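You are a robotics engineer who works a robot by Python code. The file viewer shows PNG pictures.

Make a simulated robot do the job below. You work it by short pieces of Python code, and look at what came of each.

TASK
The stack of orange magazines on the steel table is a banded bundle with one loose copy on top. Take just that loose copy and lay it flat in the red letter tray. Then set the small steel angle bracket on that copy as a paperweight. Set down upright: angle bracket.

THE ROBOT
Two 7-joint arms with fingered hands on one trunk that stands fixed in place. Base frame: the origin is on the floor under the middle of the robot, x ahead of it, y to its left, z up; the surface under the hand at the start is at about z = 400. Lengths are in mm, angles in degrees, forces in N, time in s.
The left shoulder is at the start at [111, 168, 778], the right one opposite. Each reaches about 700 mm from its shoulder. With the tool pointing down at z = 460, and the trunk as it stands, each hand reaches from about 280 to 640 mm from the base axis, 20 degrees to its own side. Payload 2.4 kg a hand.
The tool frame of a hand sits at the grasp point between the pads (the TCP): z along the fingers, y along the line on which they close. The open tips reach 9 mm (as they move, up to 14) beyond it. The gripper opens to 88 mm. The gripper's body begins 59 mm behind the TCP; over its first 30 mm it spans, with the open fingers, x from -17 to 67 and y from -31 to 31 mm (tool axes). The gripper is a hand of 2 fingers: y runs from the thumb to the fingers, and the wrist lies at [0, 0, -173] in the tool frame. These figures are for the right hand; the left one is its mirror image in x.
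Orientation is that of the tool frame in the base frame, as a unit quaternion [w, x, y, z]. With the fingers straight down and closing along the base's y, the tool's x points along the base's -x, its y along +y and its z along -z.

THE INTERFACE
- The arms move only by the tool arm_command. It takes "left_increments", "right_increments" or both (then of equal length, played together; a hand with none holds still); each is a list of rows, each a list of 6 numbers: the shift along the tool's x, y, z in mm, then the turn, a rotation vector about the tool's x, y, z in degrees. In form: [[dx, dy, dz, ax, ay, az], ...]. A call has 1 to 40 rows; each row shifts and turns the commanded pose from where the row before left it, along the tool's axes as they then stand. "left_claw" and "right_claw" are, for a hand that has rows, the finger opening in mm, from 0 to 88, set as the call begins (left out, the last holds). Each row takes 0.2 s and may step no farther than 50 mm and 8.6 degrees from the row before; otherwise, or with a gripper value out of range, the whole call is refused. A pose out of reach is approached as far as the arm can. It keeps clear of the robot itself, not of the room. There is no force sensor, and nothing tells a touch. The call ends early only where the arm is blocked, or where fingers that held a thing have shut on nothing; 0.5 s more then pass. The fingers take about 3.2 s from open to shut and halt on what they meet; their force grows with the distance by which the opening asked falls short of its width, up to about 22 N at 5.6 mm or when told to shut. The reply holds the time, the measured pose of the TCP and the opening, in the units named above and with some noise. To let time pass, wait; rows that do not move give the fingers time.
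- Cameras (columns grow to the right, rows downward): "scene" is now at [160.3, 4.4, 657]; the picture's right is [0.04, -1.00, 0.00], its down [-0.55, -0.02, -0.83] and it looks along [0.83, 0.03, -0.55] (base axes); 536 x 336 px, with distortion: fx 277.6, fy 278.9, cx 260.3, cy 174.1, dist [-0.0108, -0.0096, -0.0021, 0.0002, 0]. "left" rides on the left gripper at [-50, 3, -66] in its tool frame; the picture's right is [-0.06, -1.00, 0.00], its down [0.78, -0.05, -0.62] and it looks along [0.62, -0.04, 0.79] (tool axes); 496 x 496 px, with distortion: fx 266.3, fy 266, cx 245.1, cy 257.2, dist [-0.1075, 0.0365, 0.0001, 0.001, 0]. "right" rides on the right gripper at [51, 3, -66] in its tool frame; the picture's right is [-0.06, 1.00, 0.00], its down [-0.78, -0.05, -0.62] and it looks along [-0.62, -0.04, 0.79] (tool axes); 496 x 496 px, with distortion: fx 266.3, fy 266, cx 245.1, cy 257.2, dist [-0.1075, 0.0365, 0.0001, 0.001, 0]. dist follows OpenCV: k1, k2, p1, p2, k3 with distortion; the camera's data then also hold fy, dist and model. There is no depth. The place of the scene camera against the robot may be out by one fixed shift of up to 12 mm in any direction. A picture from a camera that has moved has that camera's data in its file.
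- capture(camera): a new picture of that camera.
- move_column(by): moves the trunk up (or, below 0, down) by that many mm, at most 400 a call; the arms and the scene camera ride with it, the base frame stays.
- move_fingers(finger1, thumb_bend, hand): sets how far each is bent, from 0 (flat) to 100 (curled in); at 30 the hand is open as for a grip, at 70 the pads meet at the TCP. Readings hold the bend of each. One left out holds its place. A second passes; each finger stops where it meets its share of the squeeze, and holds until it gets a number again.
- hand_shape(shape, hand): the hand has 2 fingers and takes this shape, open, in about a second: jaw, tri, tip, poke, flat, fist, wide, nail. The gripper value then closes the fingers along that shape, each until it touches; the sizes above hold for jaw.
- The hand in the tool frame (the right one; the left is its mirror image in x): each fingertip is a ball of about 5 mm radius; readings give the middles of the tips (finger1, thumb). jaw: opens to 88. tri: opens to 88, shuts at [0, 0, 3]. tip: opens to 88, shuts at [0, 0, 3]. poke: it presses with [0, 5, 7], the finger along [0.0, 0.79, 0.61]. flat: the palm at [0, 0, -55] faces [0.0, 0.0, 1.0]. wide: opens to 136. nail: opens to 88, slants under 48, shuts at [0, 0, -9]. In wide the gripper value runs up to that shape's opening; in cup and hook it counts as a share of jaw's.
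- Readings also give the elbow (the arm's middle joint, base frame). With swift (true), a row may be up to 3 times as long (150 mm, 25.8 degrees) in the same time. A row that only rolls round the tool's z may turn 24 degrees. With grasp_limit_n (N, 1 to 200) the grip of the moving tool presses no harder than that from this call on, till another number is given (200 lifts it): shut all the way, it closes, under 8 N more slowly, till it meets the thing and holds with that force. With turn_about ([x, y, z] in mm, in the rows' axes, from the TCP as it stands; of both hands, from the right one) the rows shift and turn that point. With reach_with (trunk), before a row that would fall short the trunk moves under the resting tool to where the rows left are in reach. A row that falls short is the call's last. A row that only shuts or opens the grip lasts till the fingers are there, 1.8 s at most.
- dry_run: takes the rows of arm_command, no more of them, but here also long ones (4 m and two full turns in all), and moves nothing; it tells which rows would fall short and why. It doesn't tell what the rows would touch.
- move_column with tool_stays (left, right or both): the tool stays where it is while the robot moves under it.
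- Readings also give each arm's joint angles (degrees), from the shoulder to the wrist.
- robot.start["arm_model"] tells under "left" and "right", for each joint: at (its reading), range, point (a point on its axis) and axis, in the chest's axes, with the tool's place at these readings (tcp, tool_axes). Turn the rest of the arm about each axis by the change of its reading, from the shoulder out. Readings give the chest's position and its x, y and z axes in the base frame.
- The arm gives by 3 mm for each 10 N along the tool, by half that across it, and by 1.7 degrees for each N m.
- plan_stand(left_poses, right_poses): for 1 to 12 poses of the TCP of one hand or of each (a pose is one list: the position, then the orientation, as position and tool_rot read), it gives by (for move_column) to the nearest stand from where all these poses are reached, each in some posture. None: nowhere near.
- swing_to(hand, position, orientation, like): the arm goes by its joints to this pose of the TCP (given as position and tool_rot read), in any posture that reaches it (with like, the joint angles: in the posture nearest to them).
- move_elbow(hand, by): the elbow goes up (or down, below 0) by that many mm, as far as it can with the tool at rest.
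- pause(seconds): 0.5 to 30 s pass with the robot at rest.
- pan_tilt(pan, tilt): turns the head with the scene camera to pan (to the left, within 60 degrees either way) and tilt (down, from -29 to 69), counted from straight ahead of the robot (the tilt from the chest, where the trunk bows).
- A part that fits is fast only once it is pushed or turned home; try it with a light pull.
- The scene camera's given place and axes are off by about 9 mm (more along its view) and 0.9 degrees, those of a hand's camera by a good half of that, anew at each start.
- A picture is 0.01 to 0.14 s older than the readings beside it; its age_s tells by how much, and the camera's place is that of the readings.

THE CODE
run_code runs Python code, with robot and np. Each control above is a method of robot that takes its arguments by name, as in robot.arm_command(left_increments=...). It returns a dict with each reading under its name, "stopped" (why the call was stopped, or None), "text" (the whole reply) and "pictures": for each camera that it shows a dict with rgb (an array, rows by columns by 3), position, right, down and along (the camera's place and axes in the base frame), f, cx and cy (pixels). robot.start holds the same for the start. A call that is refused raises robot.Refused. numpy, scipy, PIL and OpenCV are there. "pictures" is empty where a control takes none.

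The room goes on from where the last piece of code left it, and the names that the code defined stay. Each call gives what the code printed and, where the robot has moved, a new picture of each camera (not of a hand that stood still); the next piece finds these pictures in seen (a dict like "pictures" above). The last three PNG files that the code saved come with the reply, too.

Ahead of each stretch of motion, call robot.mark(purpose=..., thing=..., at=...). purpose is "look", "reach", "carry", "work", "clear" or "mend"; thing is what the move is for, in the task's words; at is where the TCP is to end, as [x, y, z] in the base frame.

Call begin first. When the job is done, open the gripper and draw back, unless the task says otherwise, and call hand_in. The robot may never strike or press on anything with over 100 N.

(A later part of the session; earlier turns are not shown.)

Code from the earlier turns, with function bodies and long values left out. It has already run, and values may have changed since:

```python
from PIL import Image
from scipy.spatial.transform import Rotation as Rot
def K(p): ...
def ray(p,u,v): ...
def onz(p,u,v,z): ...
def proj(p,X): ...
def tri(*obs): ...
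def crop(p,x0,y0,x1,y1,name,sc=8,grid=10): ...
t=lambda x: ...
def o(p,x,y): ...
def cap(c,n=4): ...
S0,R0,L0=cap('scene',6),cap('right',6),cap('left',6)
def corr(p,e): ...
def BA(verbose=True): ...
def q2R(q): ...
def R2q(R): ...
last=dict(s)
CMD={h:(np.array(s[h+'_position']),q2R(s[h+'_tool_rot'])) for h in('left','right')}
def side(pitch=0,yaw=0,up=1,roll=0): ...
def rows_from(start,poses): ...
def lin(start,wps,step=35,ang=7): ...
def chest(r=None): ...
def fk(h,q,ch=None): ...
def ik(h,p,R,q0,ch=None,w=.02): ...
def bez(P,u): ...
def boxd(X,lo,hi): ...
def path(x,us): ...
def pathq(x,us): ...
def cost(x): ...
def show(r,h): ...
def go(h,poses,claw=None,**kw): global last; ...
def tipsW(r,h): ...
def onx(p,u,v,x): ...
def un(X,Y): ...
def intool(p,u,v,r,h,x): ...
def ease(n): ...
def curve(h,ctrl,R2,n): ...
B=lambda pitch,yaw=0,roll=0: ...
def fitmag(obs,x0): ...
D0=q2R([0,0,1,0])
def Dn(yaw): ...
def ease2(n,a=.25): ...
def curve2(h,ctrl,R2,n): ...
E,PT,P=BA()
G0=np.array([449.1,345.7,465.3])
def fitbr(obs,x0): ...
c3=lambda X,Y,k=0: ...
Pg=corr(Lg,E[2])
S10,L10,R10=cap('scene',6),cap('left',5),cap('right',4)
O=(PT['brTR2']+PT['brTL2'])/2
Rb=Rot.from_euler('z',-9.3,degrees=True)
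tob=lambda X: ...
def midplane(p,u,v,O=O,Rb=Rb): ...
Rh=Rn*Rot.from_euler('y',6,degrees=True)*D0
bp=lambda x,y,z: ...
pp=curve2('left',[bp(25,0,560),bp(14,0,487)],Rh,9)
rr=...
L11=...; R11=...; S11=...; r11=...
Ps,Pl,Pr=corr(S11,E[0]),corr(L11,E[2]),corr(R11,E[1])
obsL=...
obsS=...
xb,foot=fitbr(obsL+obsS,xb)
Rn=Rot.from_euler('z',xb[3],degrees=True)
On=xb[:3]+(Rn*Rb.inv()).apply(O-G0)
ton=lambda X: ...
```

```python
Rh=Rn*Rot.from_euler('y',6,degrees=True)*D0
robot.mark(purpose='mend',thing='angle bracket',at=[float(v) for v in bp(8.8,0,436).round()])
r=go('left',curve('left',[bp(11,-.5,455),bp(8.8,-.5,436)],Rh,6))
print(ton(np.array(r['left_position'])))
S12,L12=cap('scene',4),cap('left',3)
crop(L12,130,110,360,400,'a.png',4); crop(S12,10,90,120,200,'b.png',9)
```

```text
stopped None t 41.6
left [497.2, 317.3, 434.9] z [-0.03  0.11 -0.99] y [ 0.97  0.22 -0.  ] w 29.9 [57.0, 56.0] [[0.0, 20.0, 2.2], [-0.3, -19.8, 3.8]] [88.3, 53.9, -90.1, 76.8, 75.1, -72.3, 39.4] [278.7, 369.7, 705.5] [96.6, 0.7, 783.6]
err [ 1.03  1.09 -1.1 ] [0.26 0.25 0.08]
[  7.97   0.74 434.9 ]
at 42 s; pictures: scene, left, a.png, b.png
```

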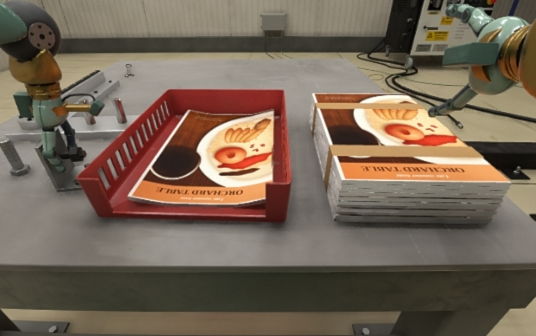

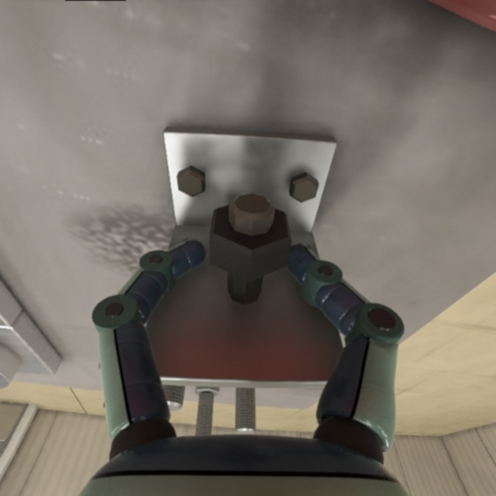

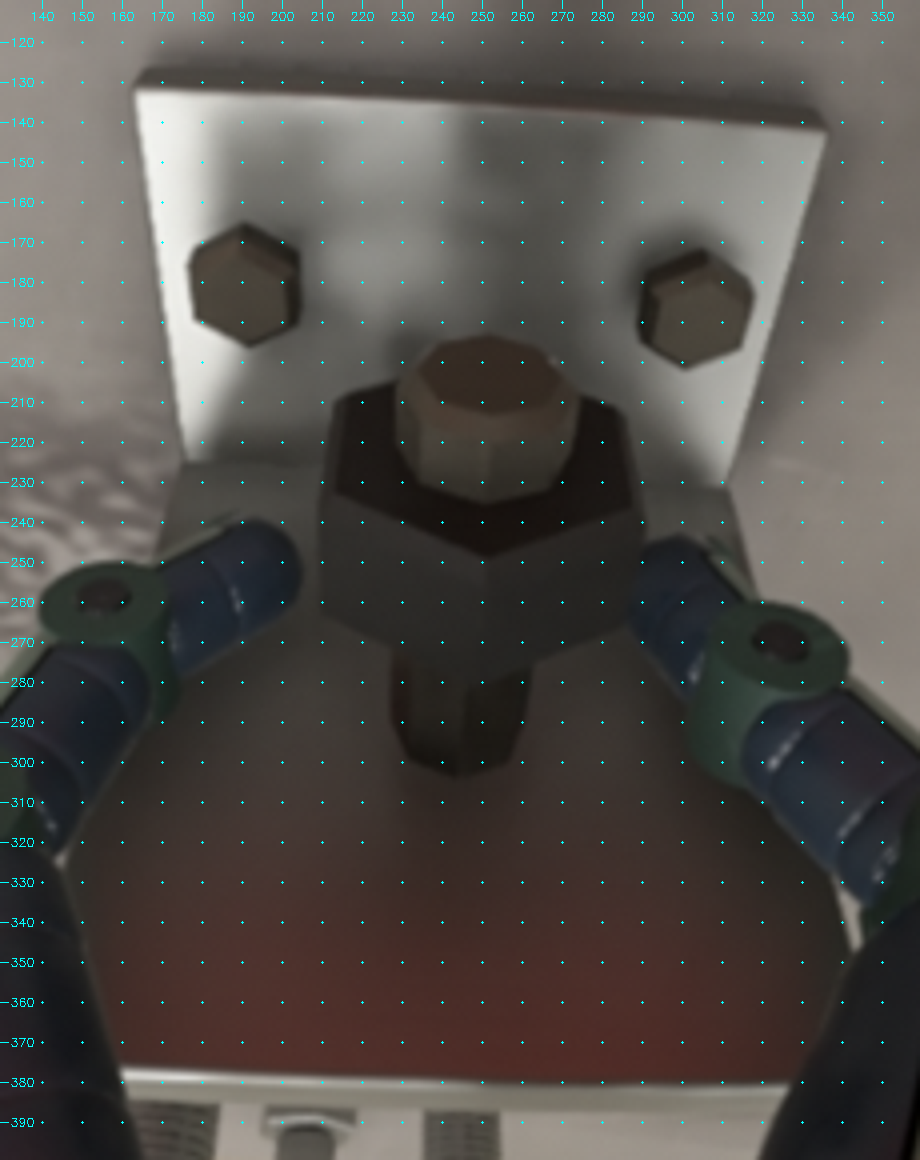

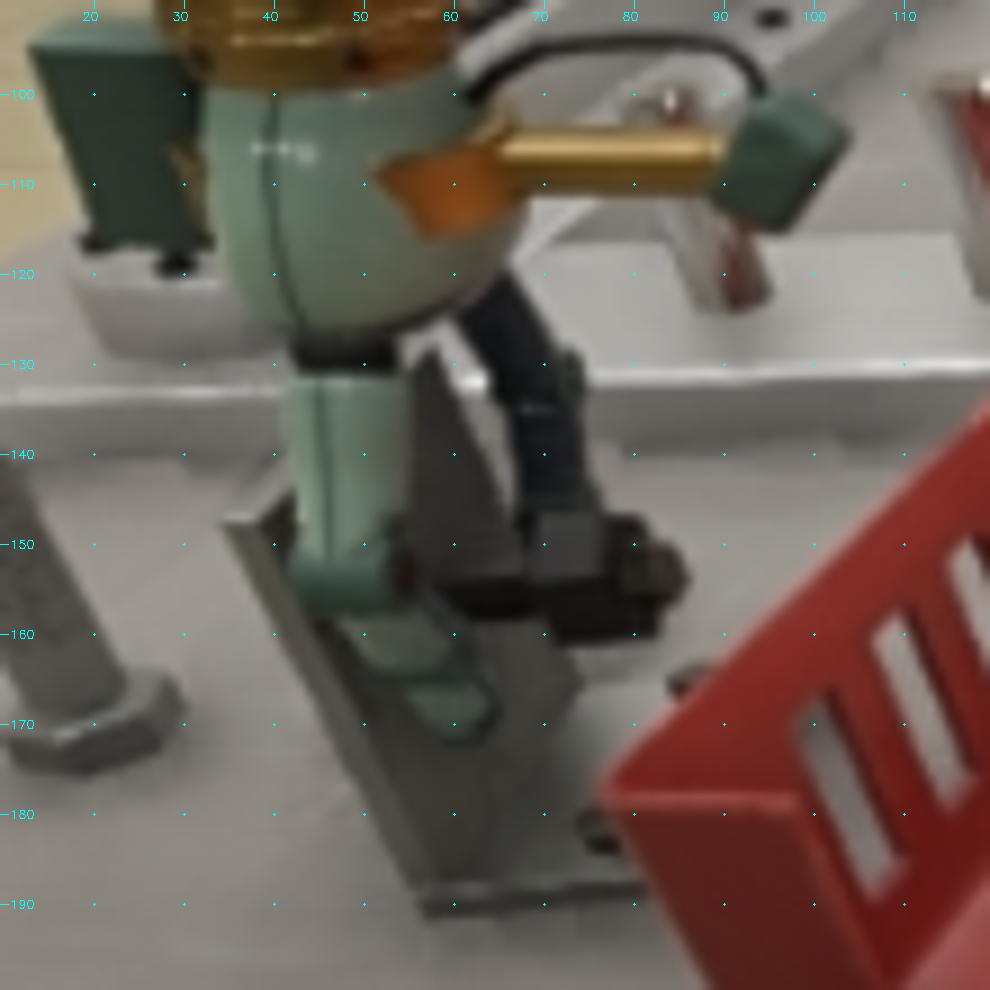

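```python
robot.mark(purpose='mend',thing='angle bracket',at=[float(v) for v in bp(8.8,0,455).round()])
r=go('left',[CMD['left']],0)
if not r['stopped']:
    r=go('left',curve('left',[CMD['left'][0]+[0,0,18]],Rh,6))
S13,L13=cap('scene',4),cap('left',3)
crop(L13,130,110,360,400,'a.png',4); crop(S13,10,80,120,200,'b.png',9)
```

```text
stopped None t 43.5
left [497.0, 316.5, 435.2] z [-0.03  0.11 -0.99] y [ 0.97  0.22 -0.  ] w 0.0 [72.0, 71.0] [[-0.3, 2.0, 2.4], [-0.1, -1.3, 1.3]] [88.2, 53.9, -90.1, 76.7, 75.1, -72.2, 39.4] [278.7, 369.7, 705.5] [96.8, 0.8, 783.5]
err [ 0.83  0.29 -0.8 ] [0.26 0.25 0.08]
stopped None t 45.0
left [497.6, 317.2, 453.8] z [-0.03  0.11 -0.99] y [ 0.97  0.22 -0.  ] w 0.0 [71.0, 77.0] [[0.1, 3.8, 2.5], [0.1, 1.7, 0.0]] [90.0, 55.4, -89.1, 79.3, 75.5, -75.0, 39.7] [272.6, 374.7, 714.4] [96.8, 0.8, 783.6]
err [ 1.43  0.99 -0.2 ] [0.27 0.09 0.07]
at 45 s; pictures: scene, left, a.png, b.png
```

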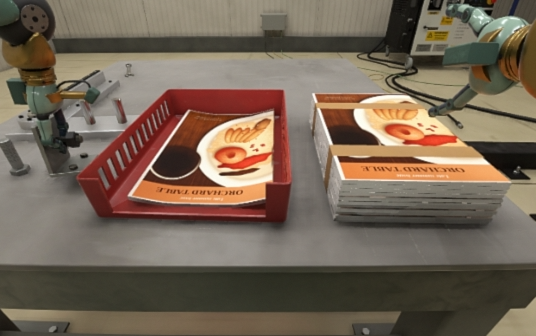

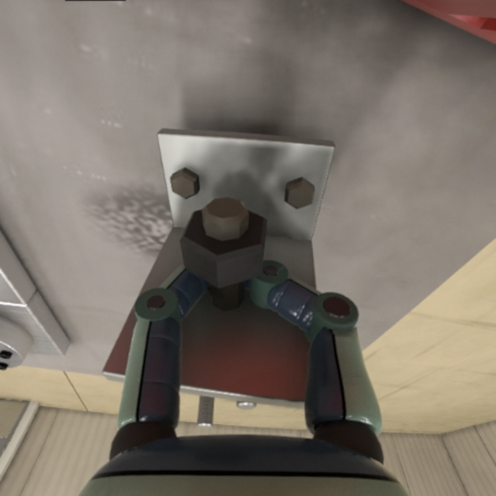

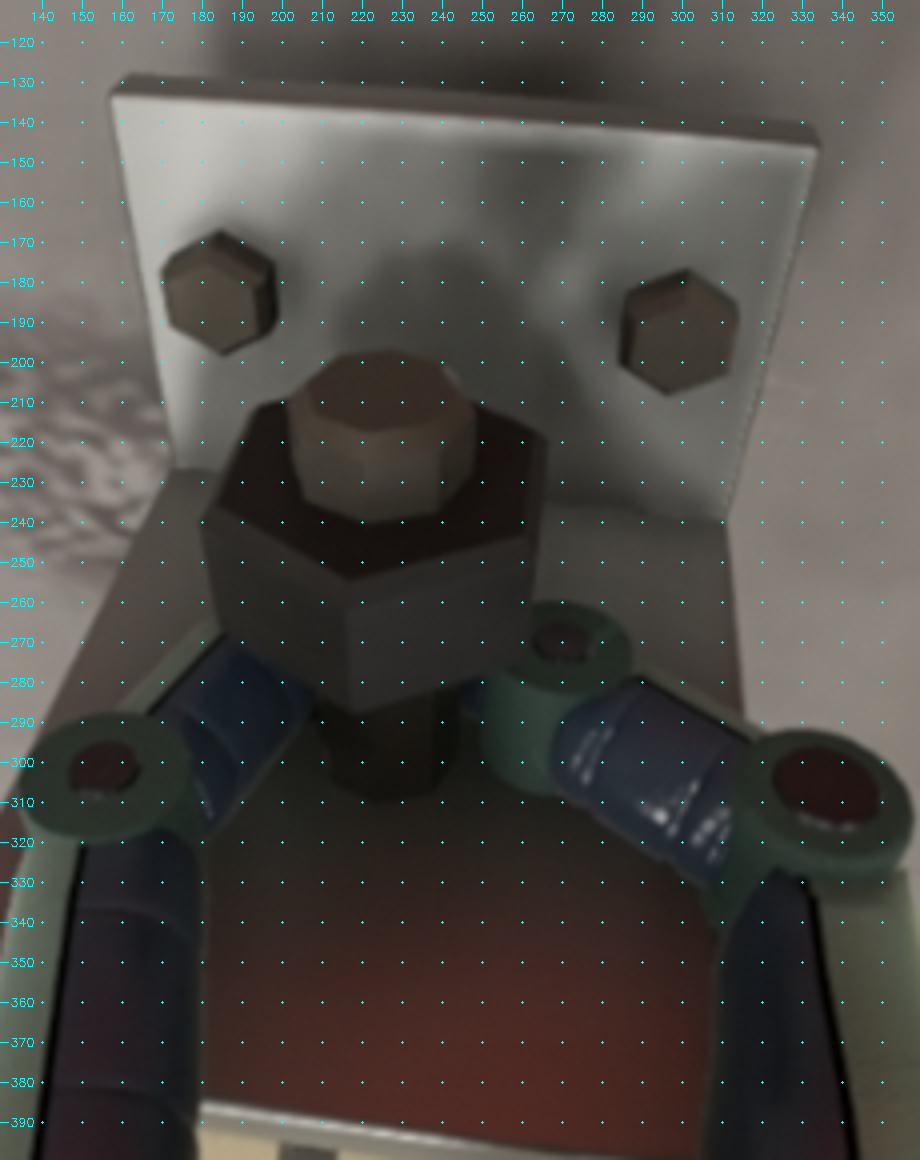

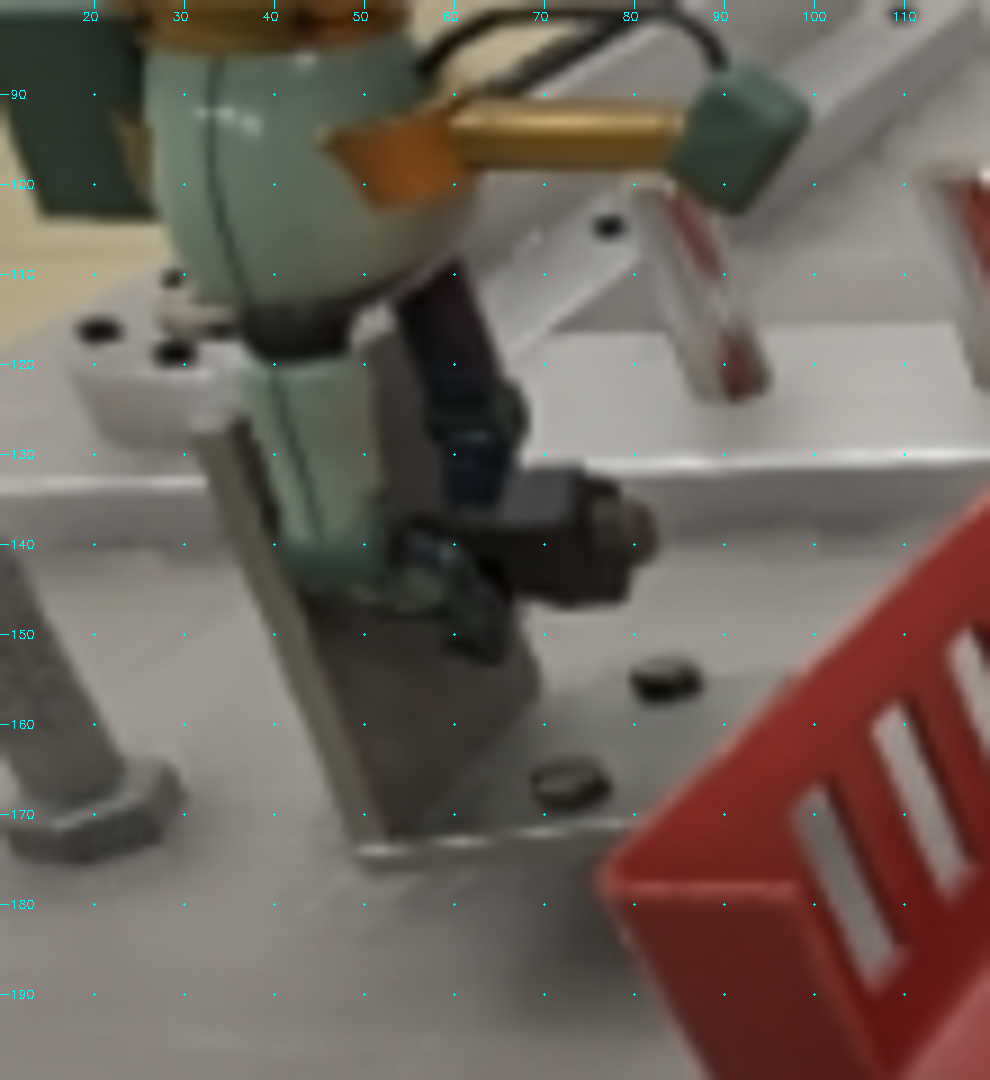

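```python
Pl=corr(L13,E[2]); Ps=corr(S13,E[0])
PT['baseFL']=PT['baseFR']+PT['baseIL']-PT['baseIR']
o13=[('baseFR',334.3,146.3),('baseFL',156.7,133),('baseIR',311,240),('baseIL',173.5,226.3),('brBolt',299,195),('nutFL',216.5,262)]
xb2,foot=fitbr([(Pl,)+a for a in o13]+[(Ps,'brTR',31,128),(Ps,'brBR',49.7,176.5)],xb+[0,0,18,0,0,0])
Rp=Rot.from_euler('z',-88,degrees=True)*Rot.from_euler('y',6,degrees=True)*D0
a=CMD['left'][0]
pp=curve2('left',[a+[0,0,70],a+[0,0,125],[581,111,585],[581,111,520],[581,111,460]],Rp,27)
print(np.array([p for p,_ in pp]).round(0).T)
rr=robot.dry_run(left_increments=rows_from(CMD['left'],pp)); print(rr['text'])
if 'every row is in reach' in rr['text']:
    robot.mark(purpose='carry',thing='angle bracket',at=[581,111,443])
    r=go('left',pp)
    S14,L14=cap('scene',4),cap('left',3)
    crop(L14,130,110,360,400,'a.png',4); crop(S14,150,70,270,190,'b.png',9)
```

```text
grip pt [501.19 331.44 485.98] yaw,pitch,roll [-75.82   1.    -6.02] res [ 0.3  0.2 -0.9  0.1  0.8 -0.5 -0.3 -0.1  0.1  0.4 -0.2 -0.7 -2.   0.3 -1.5  0.2]
[[464.56 324.84 427.08]
 [476.2  279.21 426.25]
 [536.56 294.82 419.68]
 [524.98 340.04 420.51]]
[[496. 496. 496. 496. 497. 498. 500. 503. 508. 513. 520. 527. 535. 543. 550. 557. 564. 570. 574. 577. 579. 580. 581. 581. 581. 581. 581.]
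 [316. 316. 316. 316. 315. 312. 307. 299. 288. 275. 259. 242. 223. 204. 186. 168. 152. 139. 128. 120. 115. 112. 111. 111. 111. 111. 111.]
 [455. 459. 465. 474. 484. 497. 510. 522. 533. 542. 548. 553. 555. 555. 553. 549. 542. 534. 523. 511. 499. 487. 478. 470. 464. 461. 460.]]
every row is in reach
left fingertips at the last pose, as now bent (base frame): [[586.0, 112.0, 456.0], [584.0, 112.0, 460.0]]
stopped None t 51.4
left [582.0, 111.9, 458.6] z [-0.    0.11 -0.99] y [1.   0.04 0.  ] w 0.0 [71.0, 77.0] [[0.1, 3.8, 2.5], [0.1, 1.7, 0.0]] [94.1, 15.2, -88.8, 49.8, 73.9, -80.3, 38.9] [368.2, 213.0, 698.7] [96.6, -0.1, 784.2]
err [ 1.   0.9 -1.4] [ 0.24 -0.03  0.27]
at 51 s; pictures: scene, left, a.png, b.png
```

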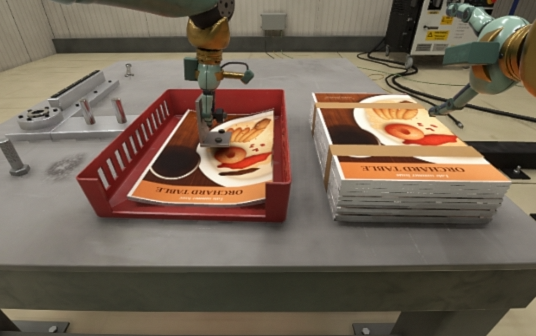

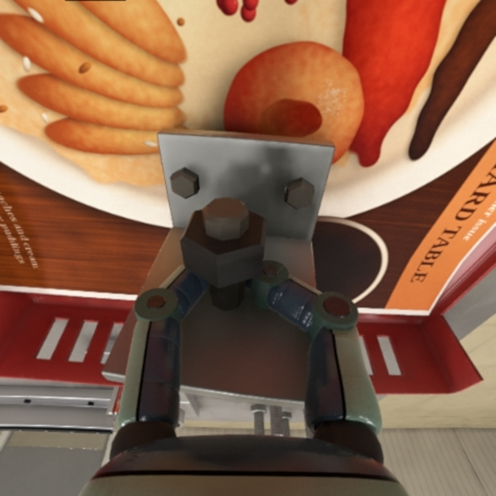

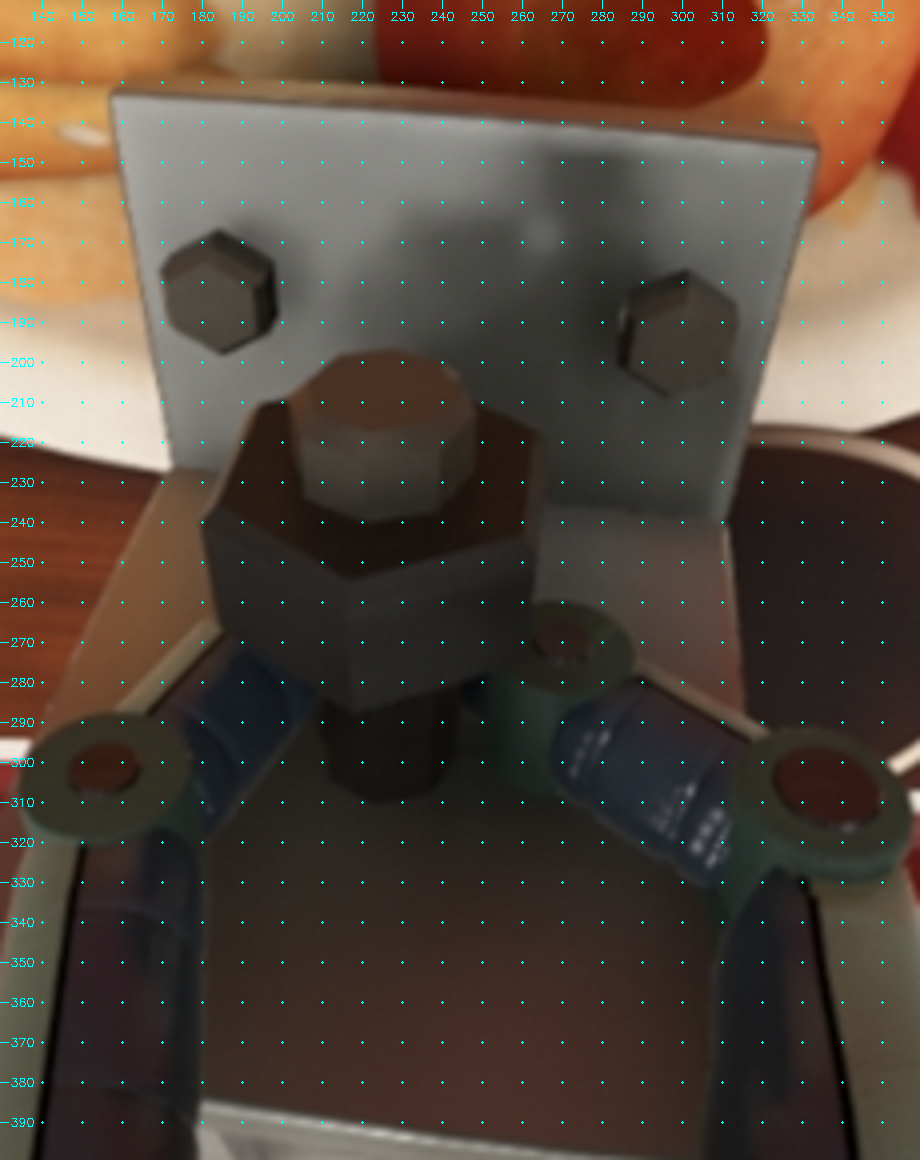

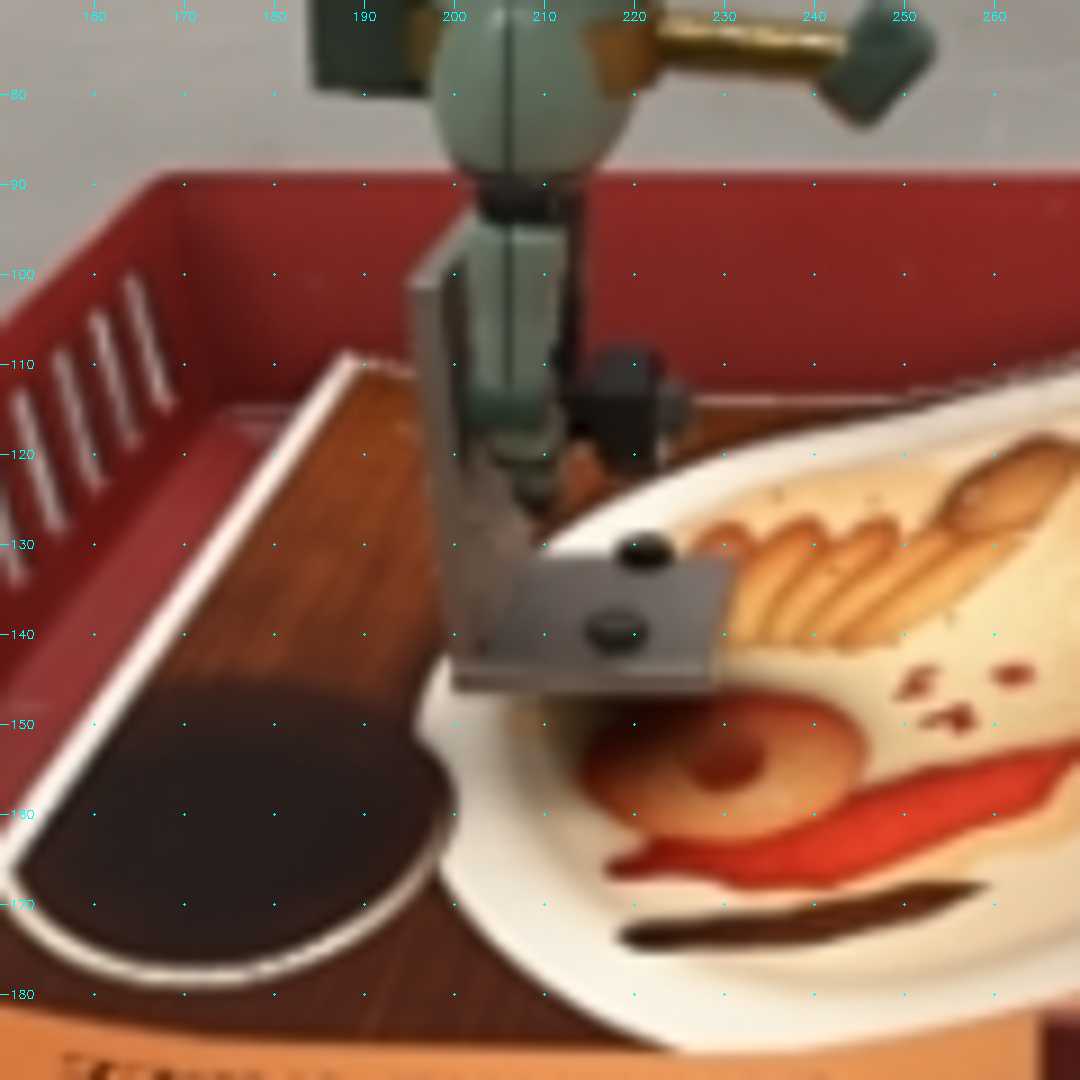

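```python
Rq=Rot.from_euler('y',-6,degrees=True)*Rp
robot.mark(purpose='carry',thing='angle bracket',at=[581,111,442])
r=go('left',curve('left',[[581,111,441.5]],Rq,6))
S15,L15=cap('scene',4),cap('left',3)
crop(L15,130,110,360,400,'a.png',4); crop(S15,150,70,270,190,'b.png',9)
```

```text
stopped None t 53.0
left [582.0, 111.5, 441.1] z [ 0.1   0.1  -0.99] y [0.99 0.03 0.11] w 0.0 [71.0, 77.0] [[0.1, 3.8, 2.5], [0.1, 1.7, 0.0]] [92.9, 18.4, -92.4, 56.8, 70.2, -72.8, 45.3] [361.7, 227.3, 692.0] [96.4, 0.0, 784.5]
err [ 1.   0.5 -0.4] [ 0.04 -0.19 -0.05]
at 53 s; pictures: scene, left, a.png, b.png
```

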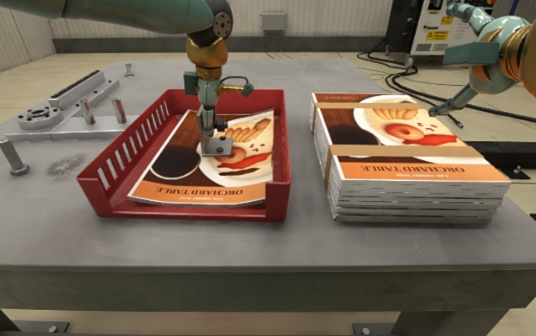

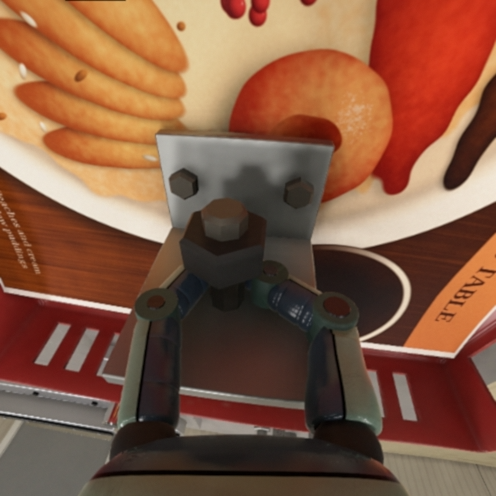

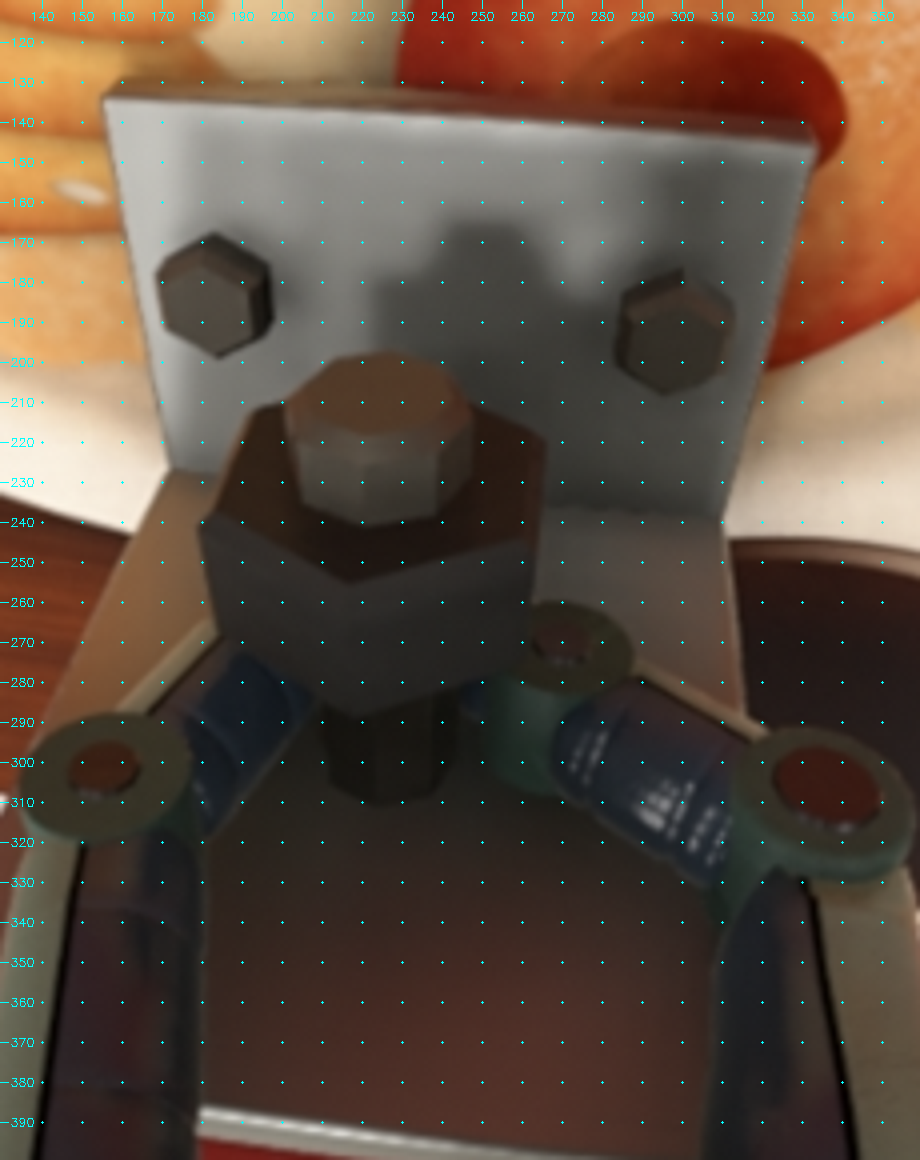

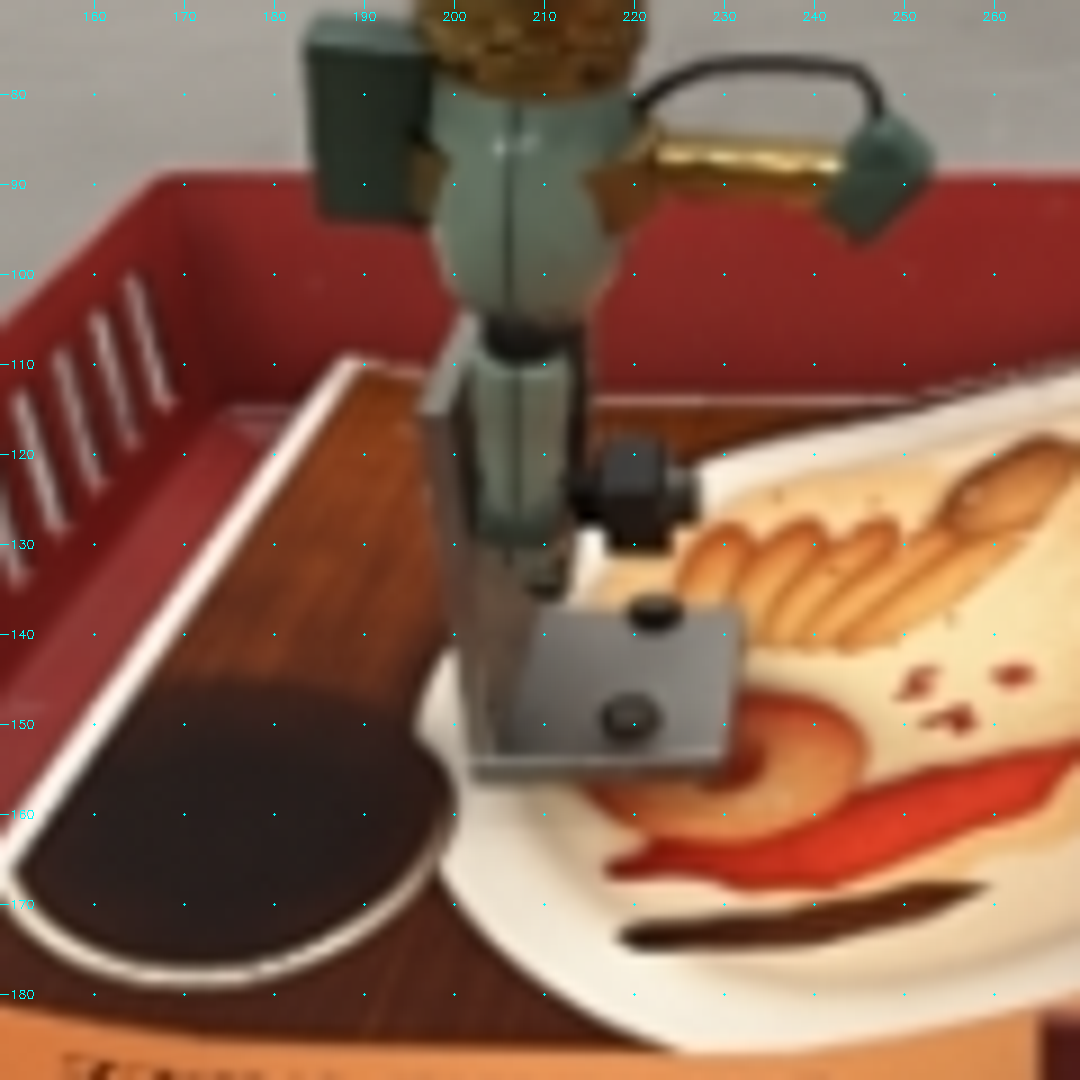

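```python
robot.mark(purpose='clear',thing='angle bracket',at=[500,170,620])
r=go('left',[CMD['left']],44)
```

```text
stopped None t 54.2
left [582.1, 111.1, 440.9] z [ 0.1   0.1  -0.99] y [0.99 0.03 0.11] w 43.0 [50.0, 51.0] [[-0.2, 27.2, 2.4], [-0.1, -26.6, 2.7]] [92.9, 18.3, -92.4, 56.6, 70.3, -72.8, 45.2] [361.7, 227.3, 692.0] [96.3, -0.1, 784.5]
err [ 1.1  0.1 -0.6] [ 0.04 -0.19 -0.05]
at 54 s; pictures: scene, left
```

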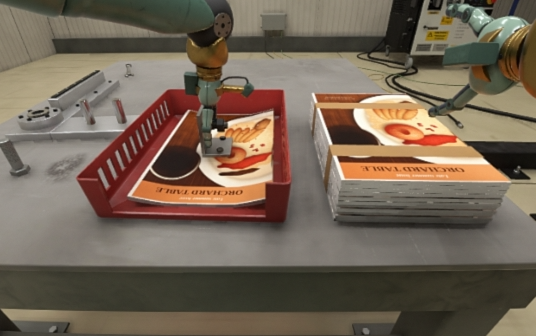

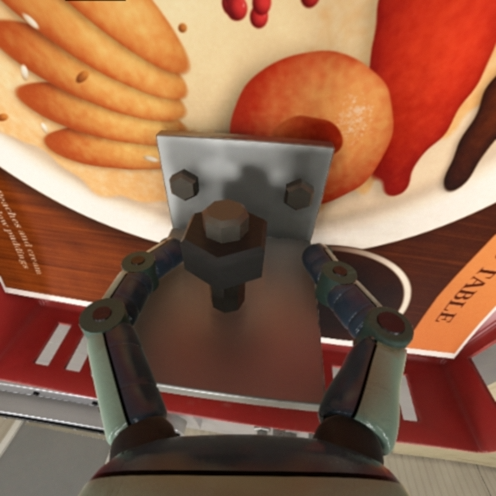

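```python
pp=curve2('left',[[579,101,500],[575,95,570],[500,170,630]],Dn(-88),11)
print(np.array([p for p,_ in pp]).round(0).T)
rr=robot.dry_run(left_increments=rows_from(CMD['left'],pp)); print(rr['text'])
if 'every row is in reach' in rr['text']:
    robot.mark(purpose='clear',thing='angle bracket',at=[500,170,630])
    r=go('left',pp,88)
    S16=cap('scene',4)
    Image.fromarray(np.vstack([S0['rgb'][40:260],S16['rgb'][40:260]])).resize((1608,1320),Image.LANCZOS).save('a.png')
    R16=cap('right',2); Image.fromarray(R16['rgb']).rotate(-90).resize((1240,1240),Image.LANCZOS).save('b.png')
```

```text
[[581. 580. 579. 576. 571. 564. 552. 537. 518. 505. 500.]
 [110. 109. 106. 105. 107. 112. 120. 134. 152. 165. 170.]
 [445. 457. 477. 500. 523. 547. 570. 593. 614. 626. 630.]]
every row is in reach
left fingertips at the last pose, as now bent (base frame): [[527.0, 171.0, 626.0], [473.0, 170.0, 626.0]]
stopped None t 57.4
left [501.4, 169.6, 628.4] z [ 0.  0. -1.] y [1.   0.04 0.  ] w 87.2 [30.0, 28.0] [[-0.6, 48.8, 3.6], [0.3, -49.5, 3.1]] [108.3, 46.1, -80.0, 97.1, 88.1, -97.8, 52.8] [317.3, 343.2, 773.1] [96.4, -0.5, 785.3]
err [ 1.4 -0.4 -1.6] [ 0.25 -0.24  0.11]
at 57 s; pictures: scene, left, a.png, b.png
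```

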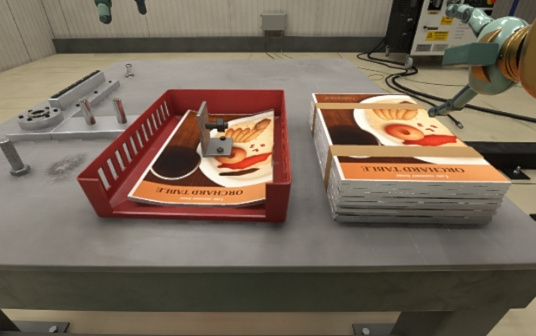

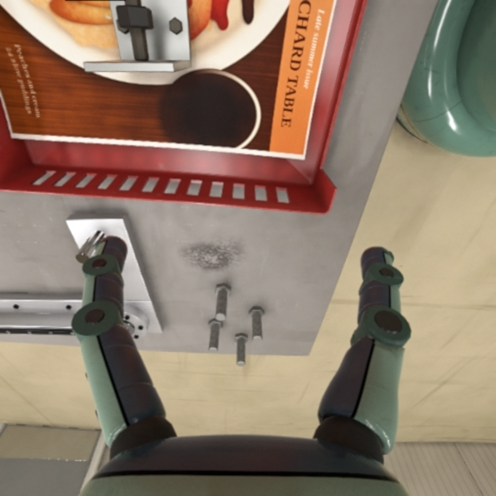

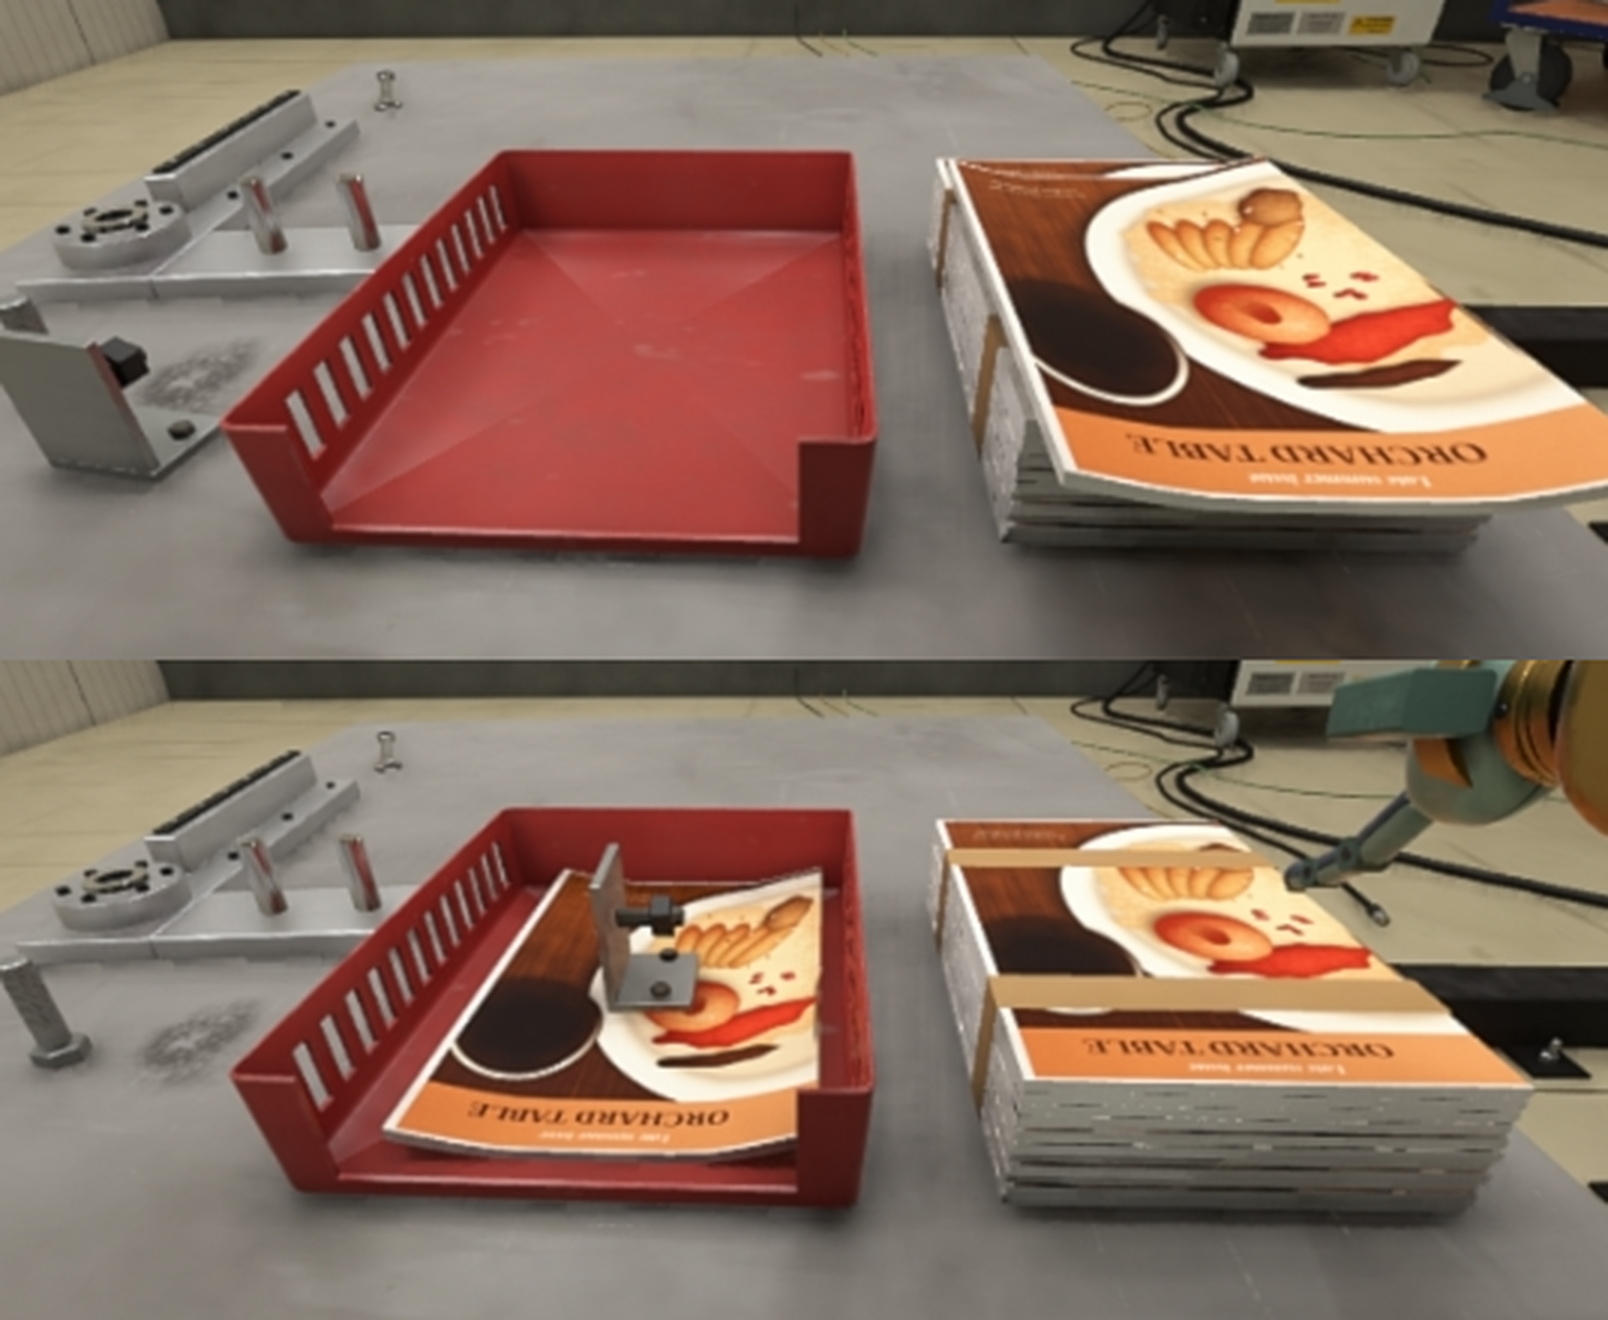

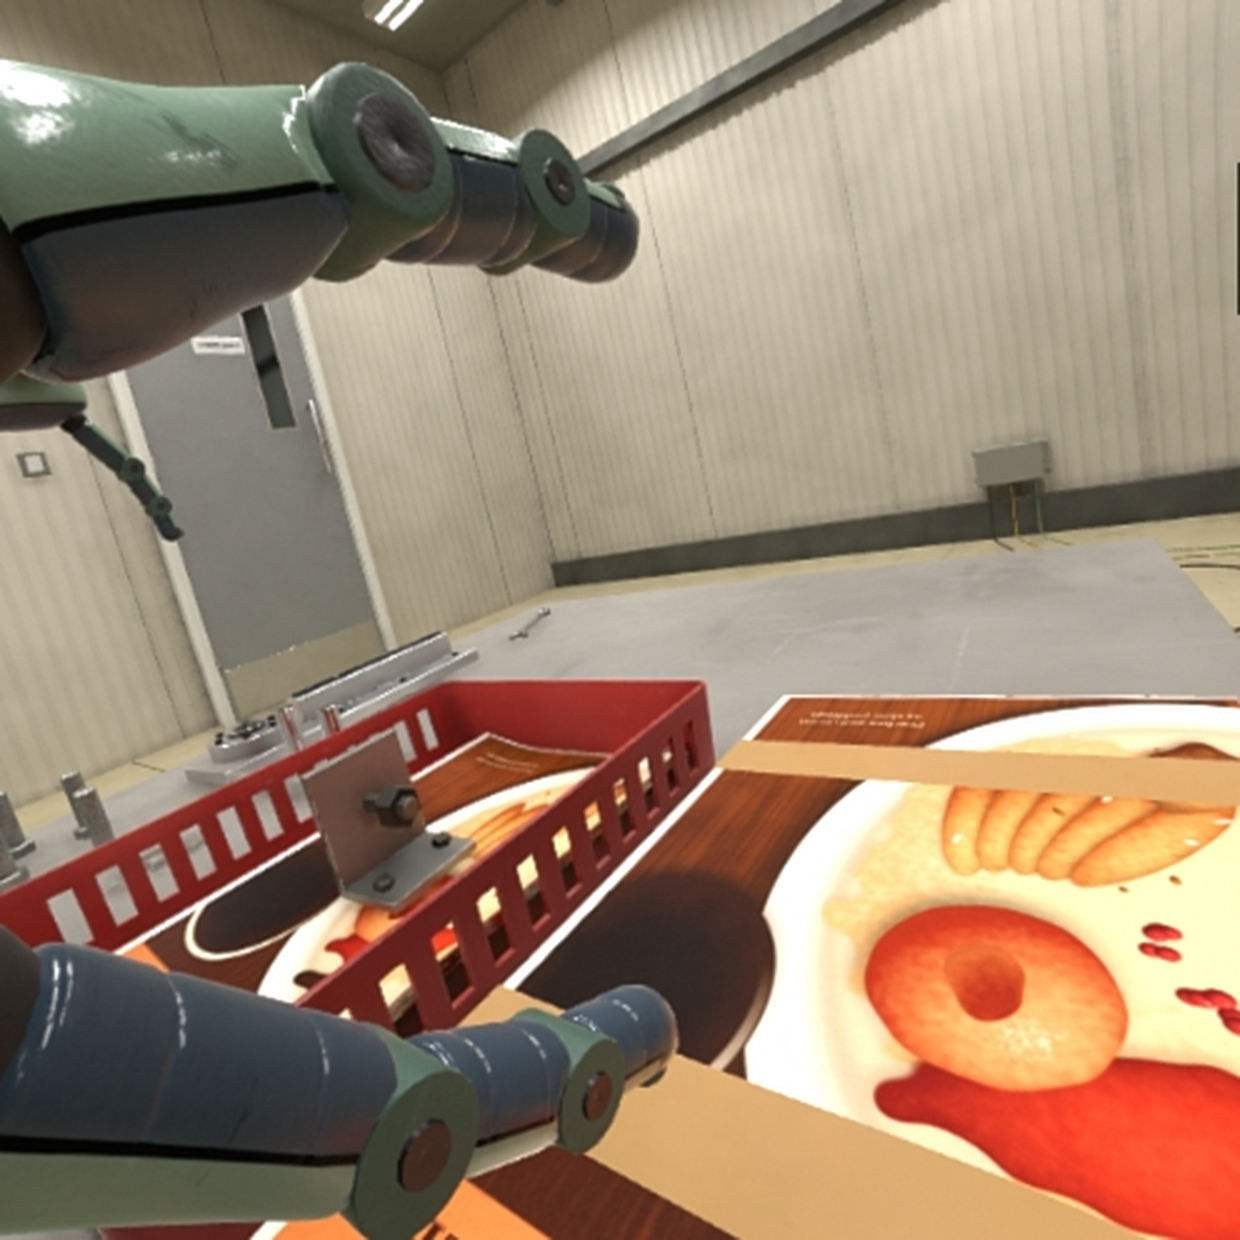

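Request:
hand_in()

```text
Handed in.
```

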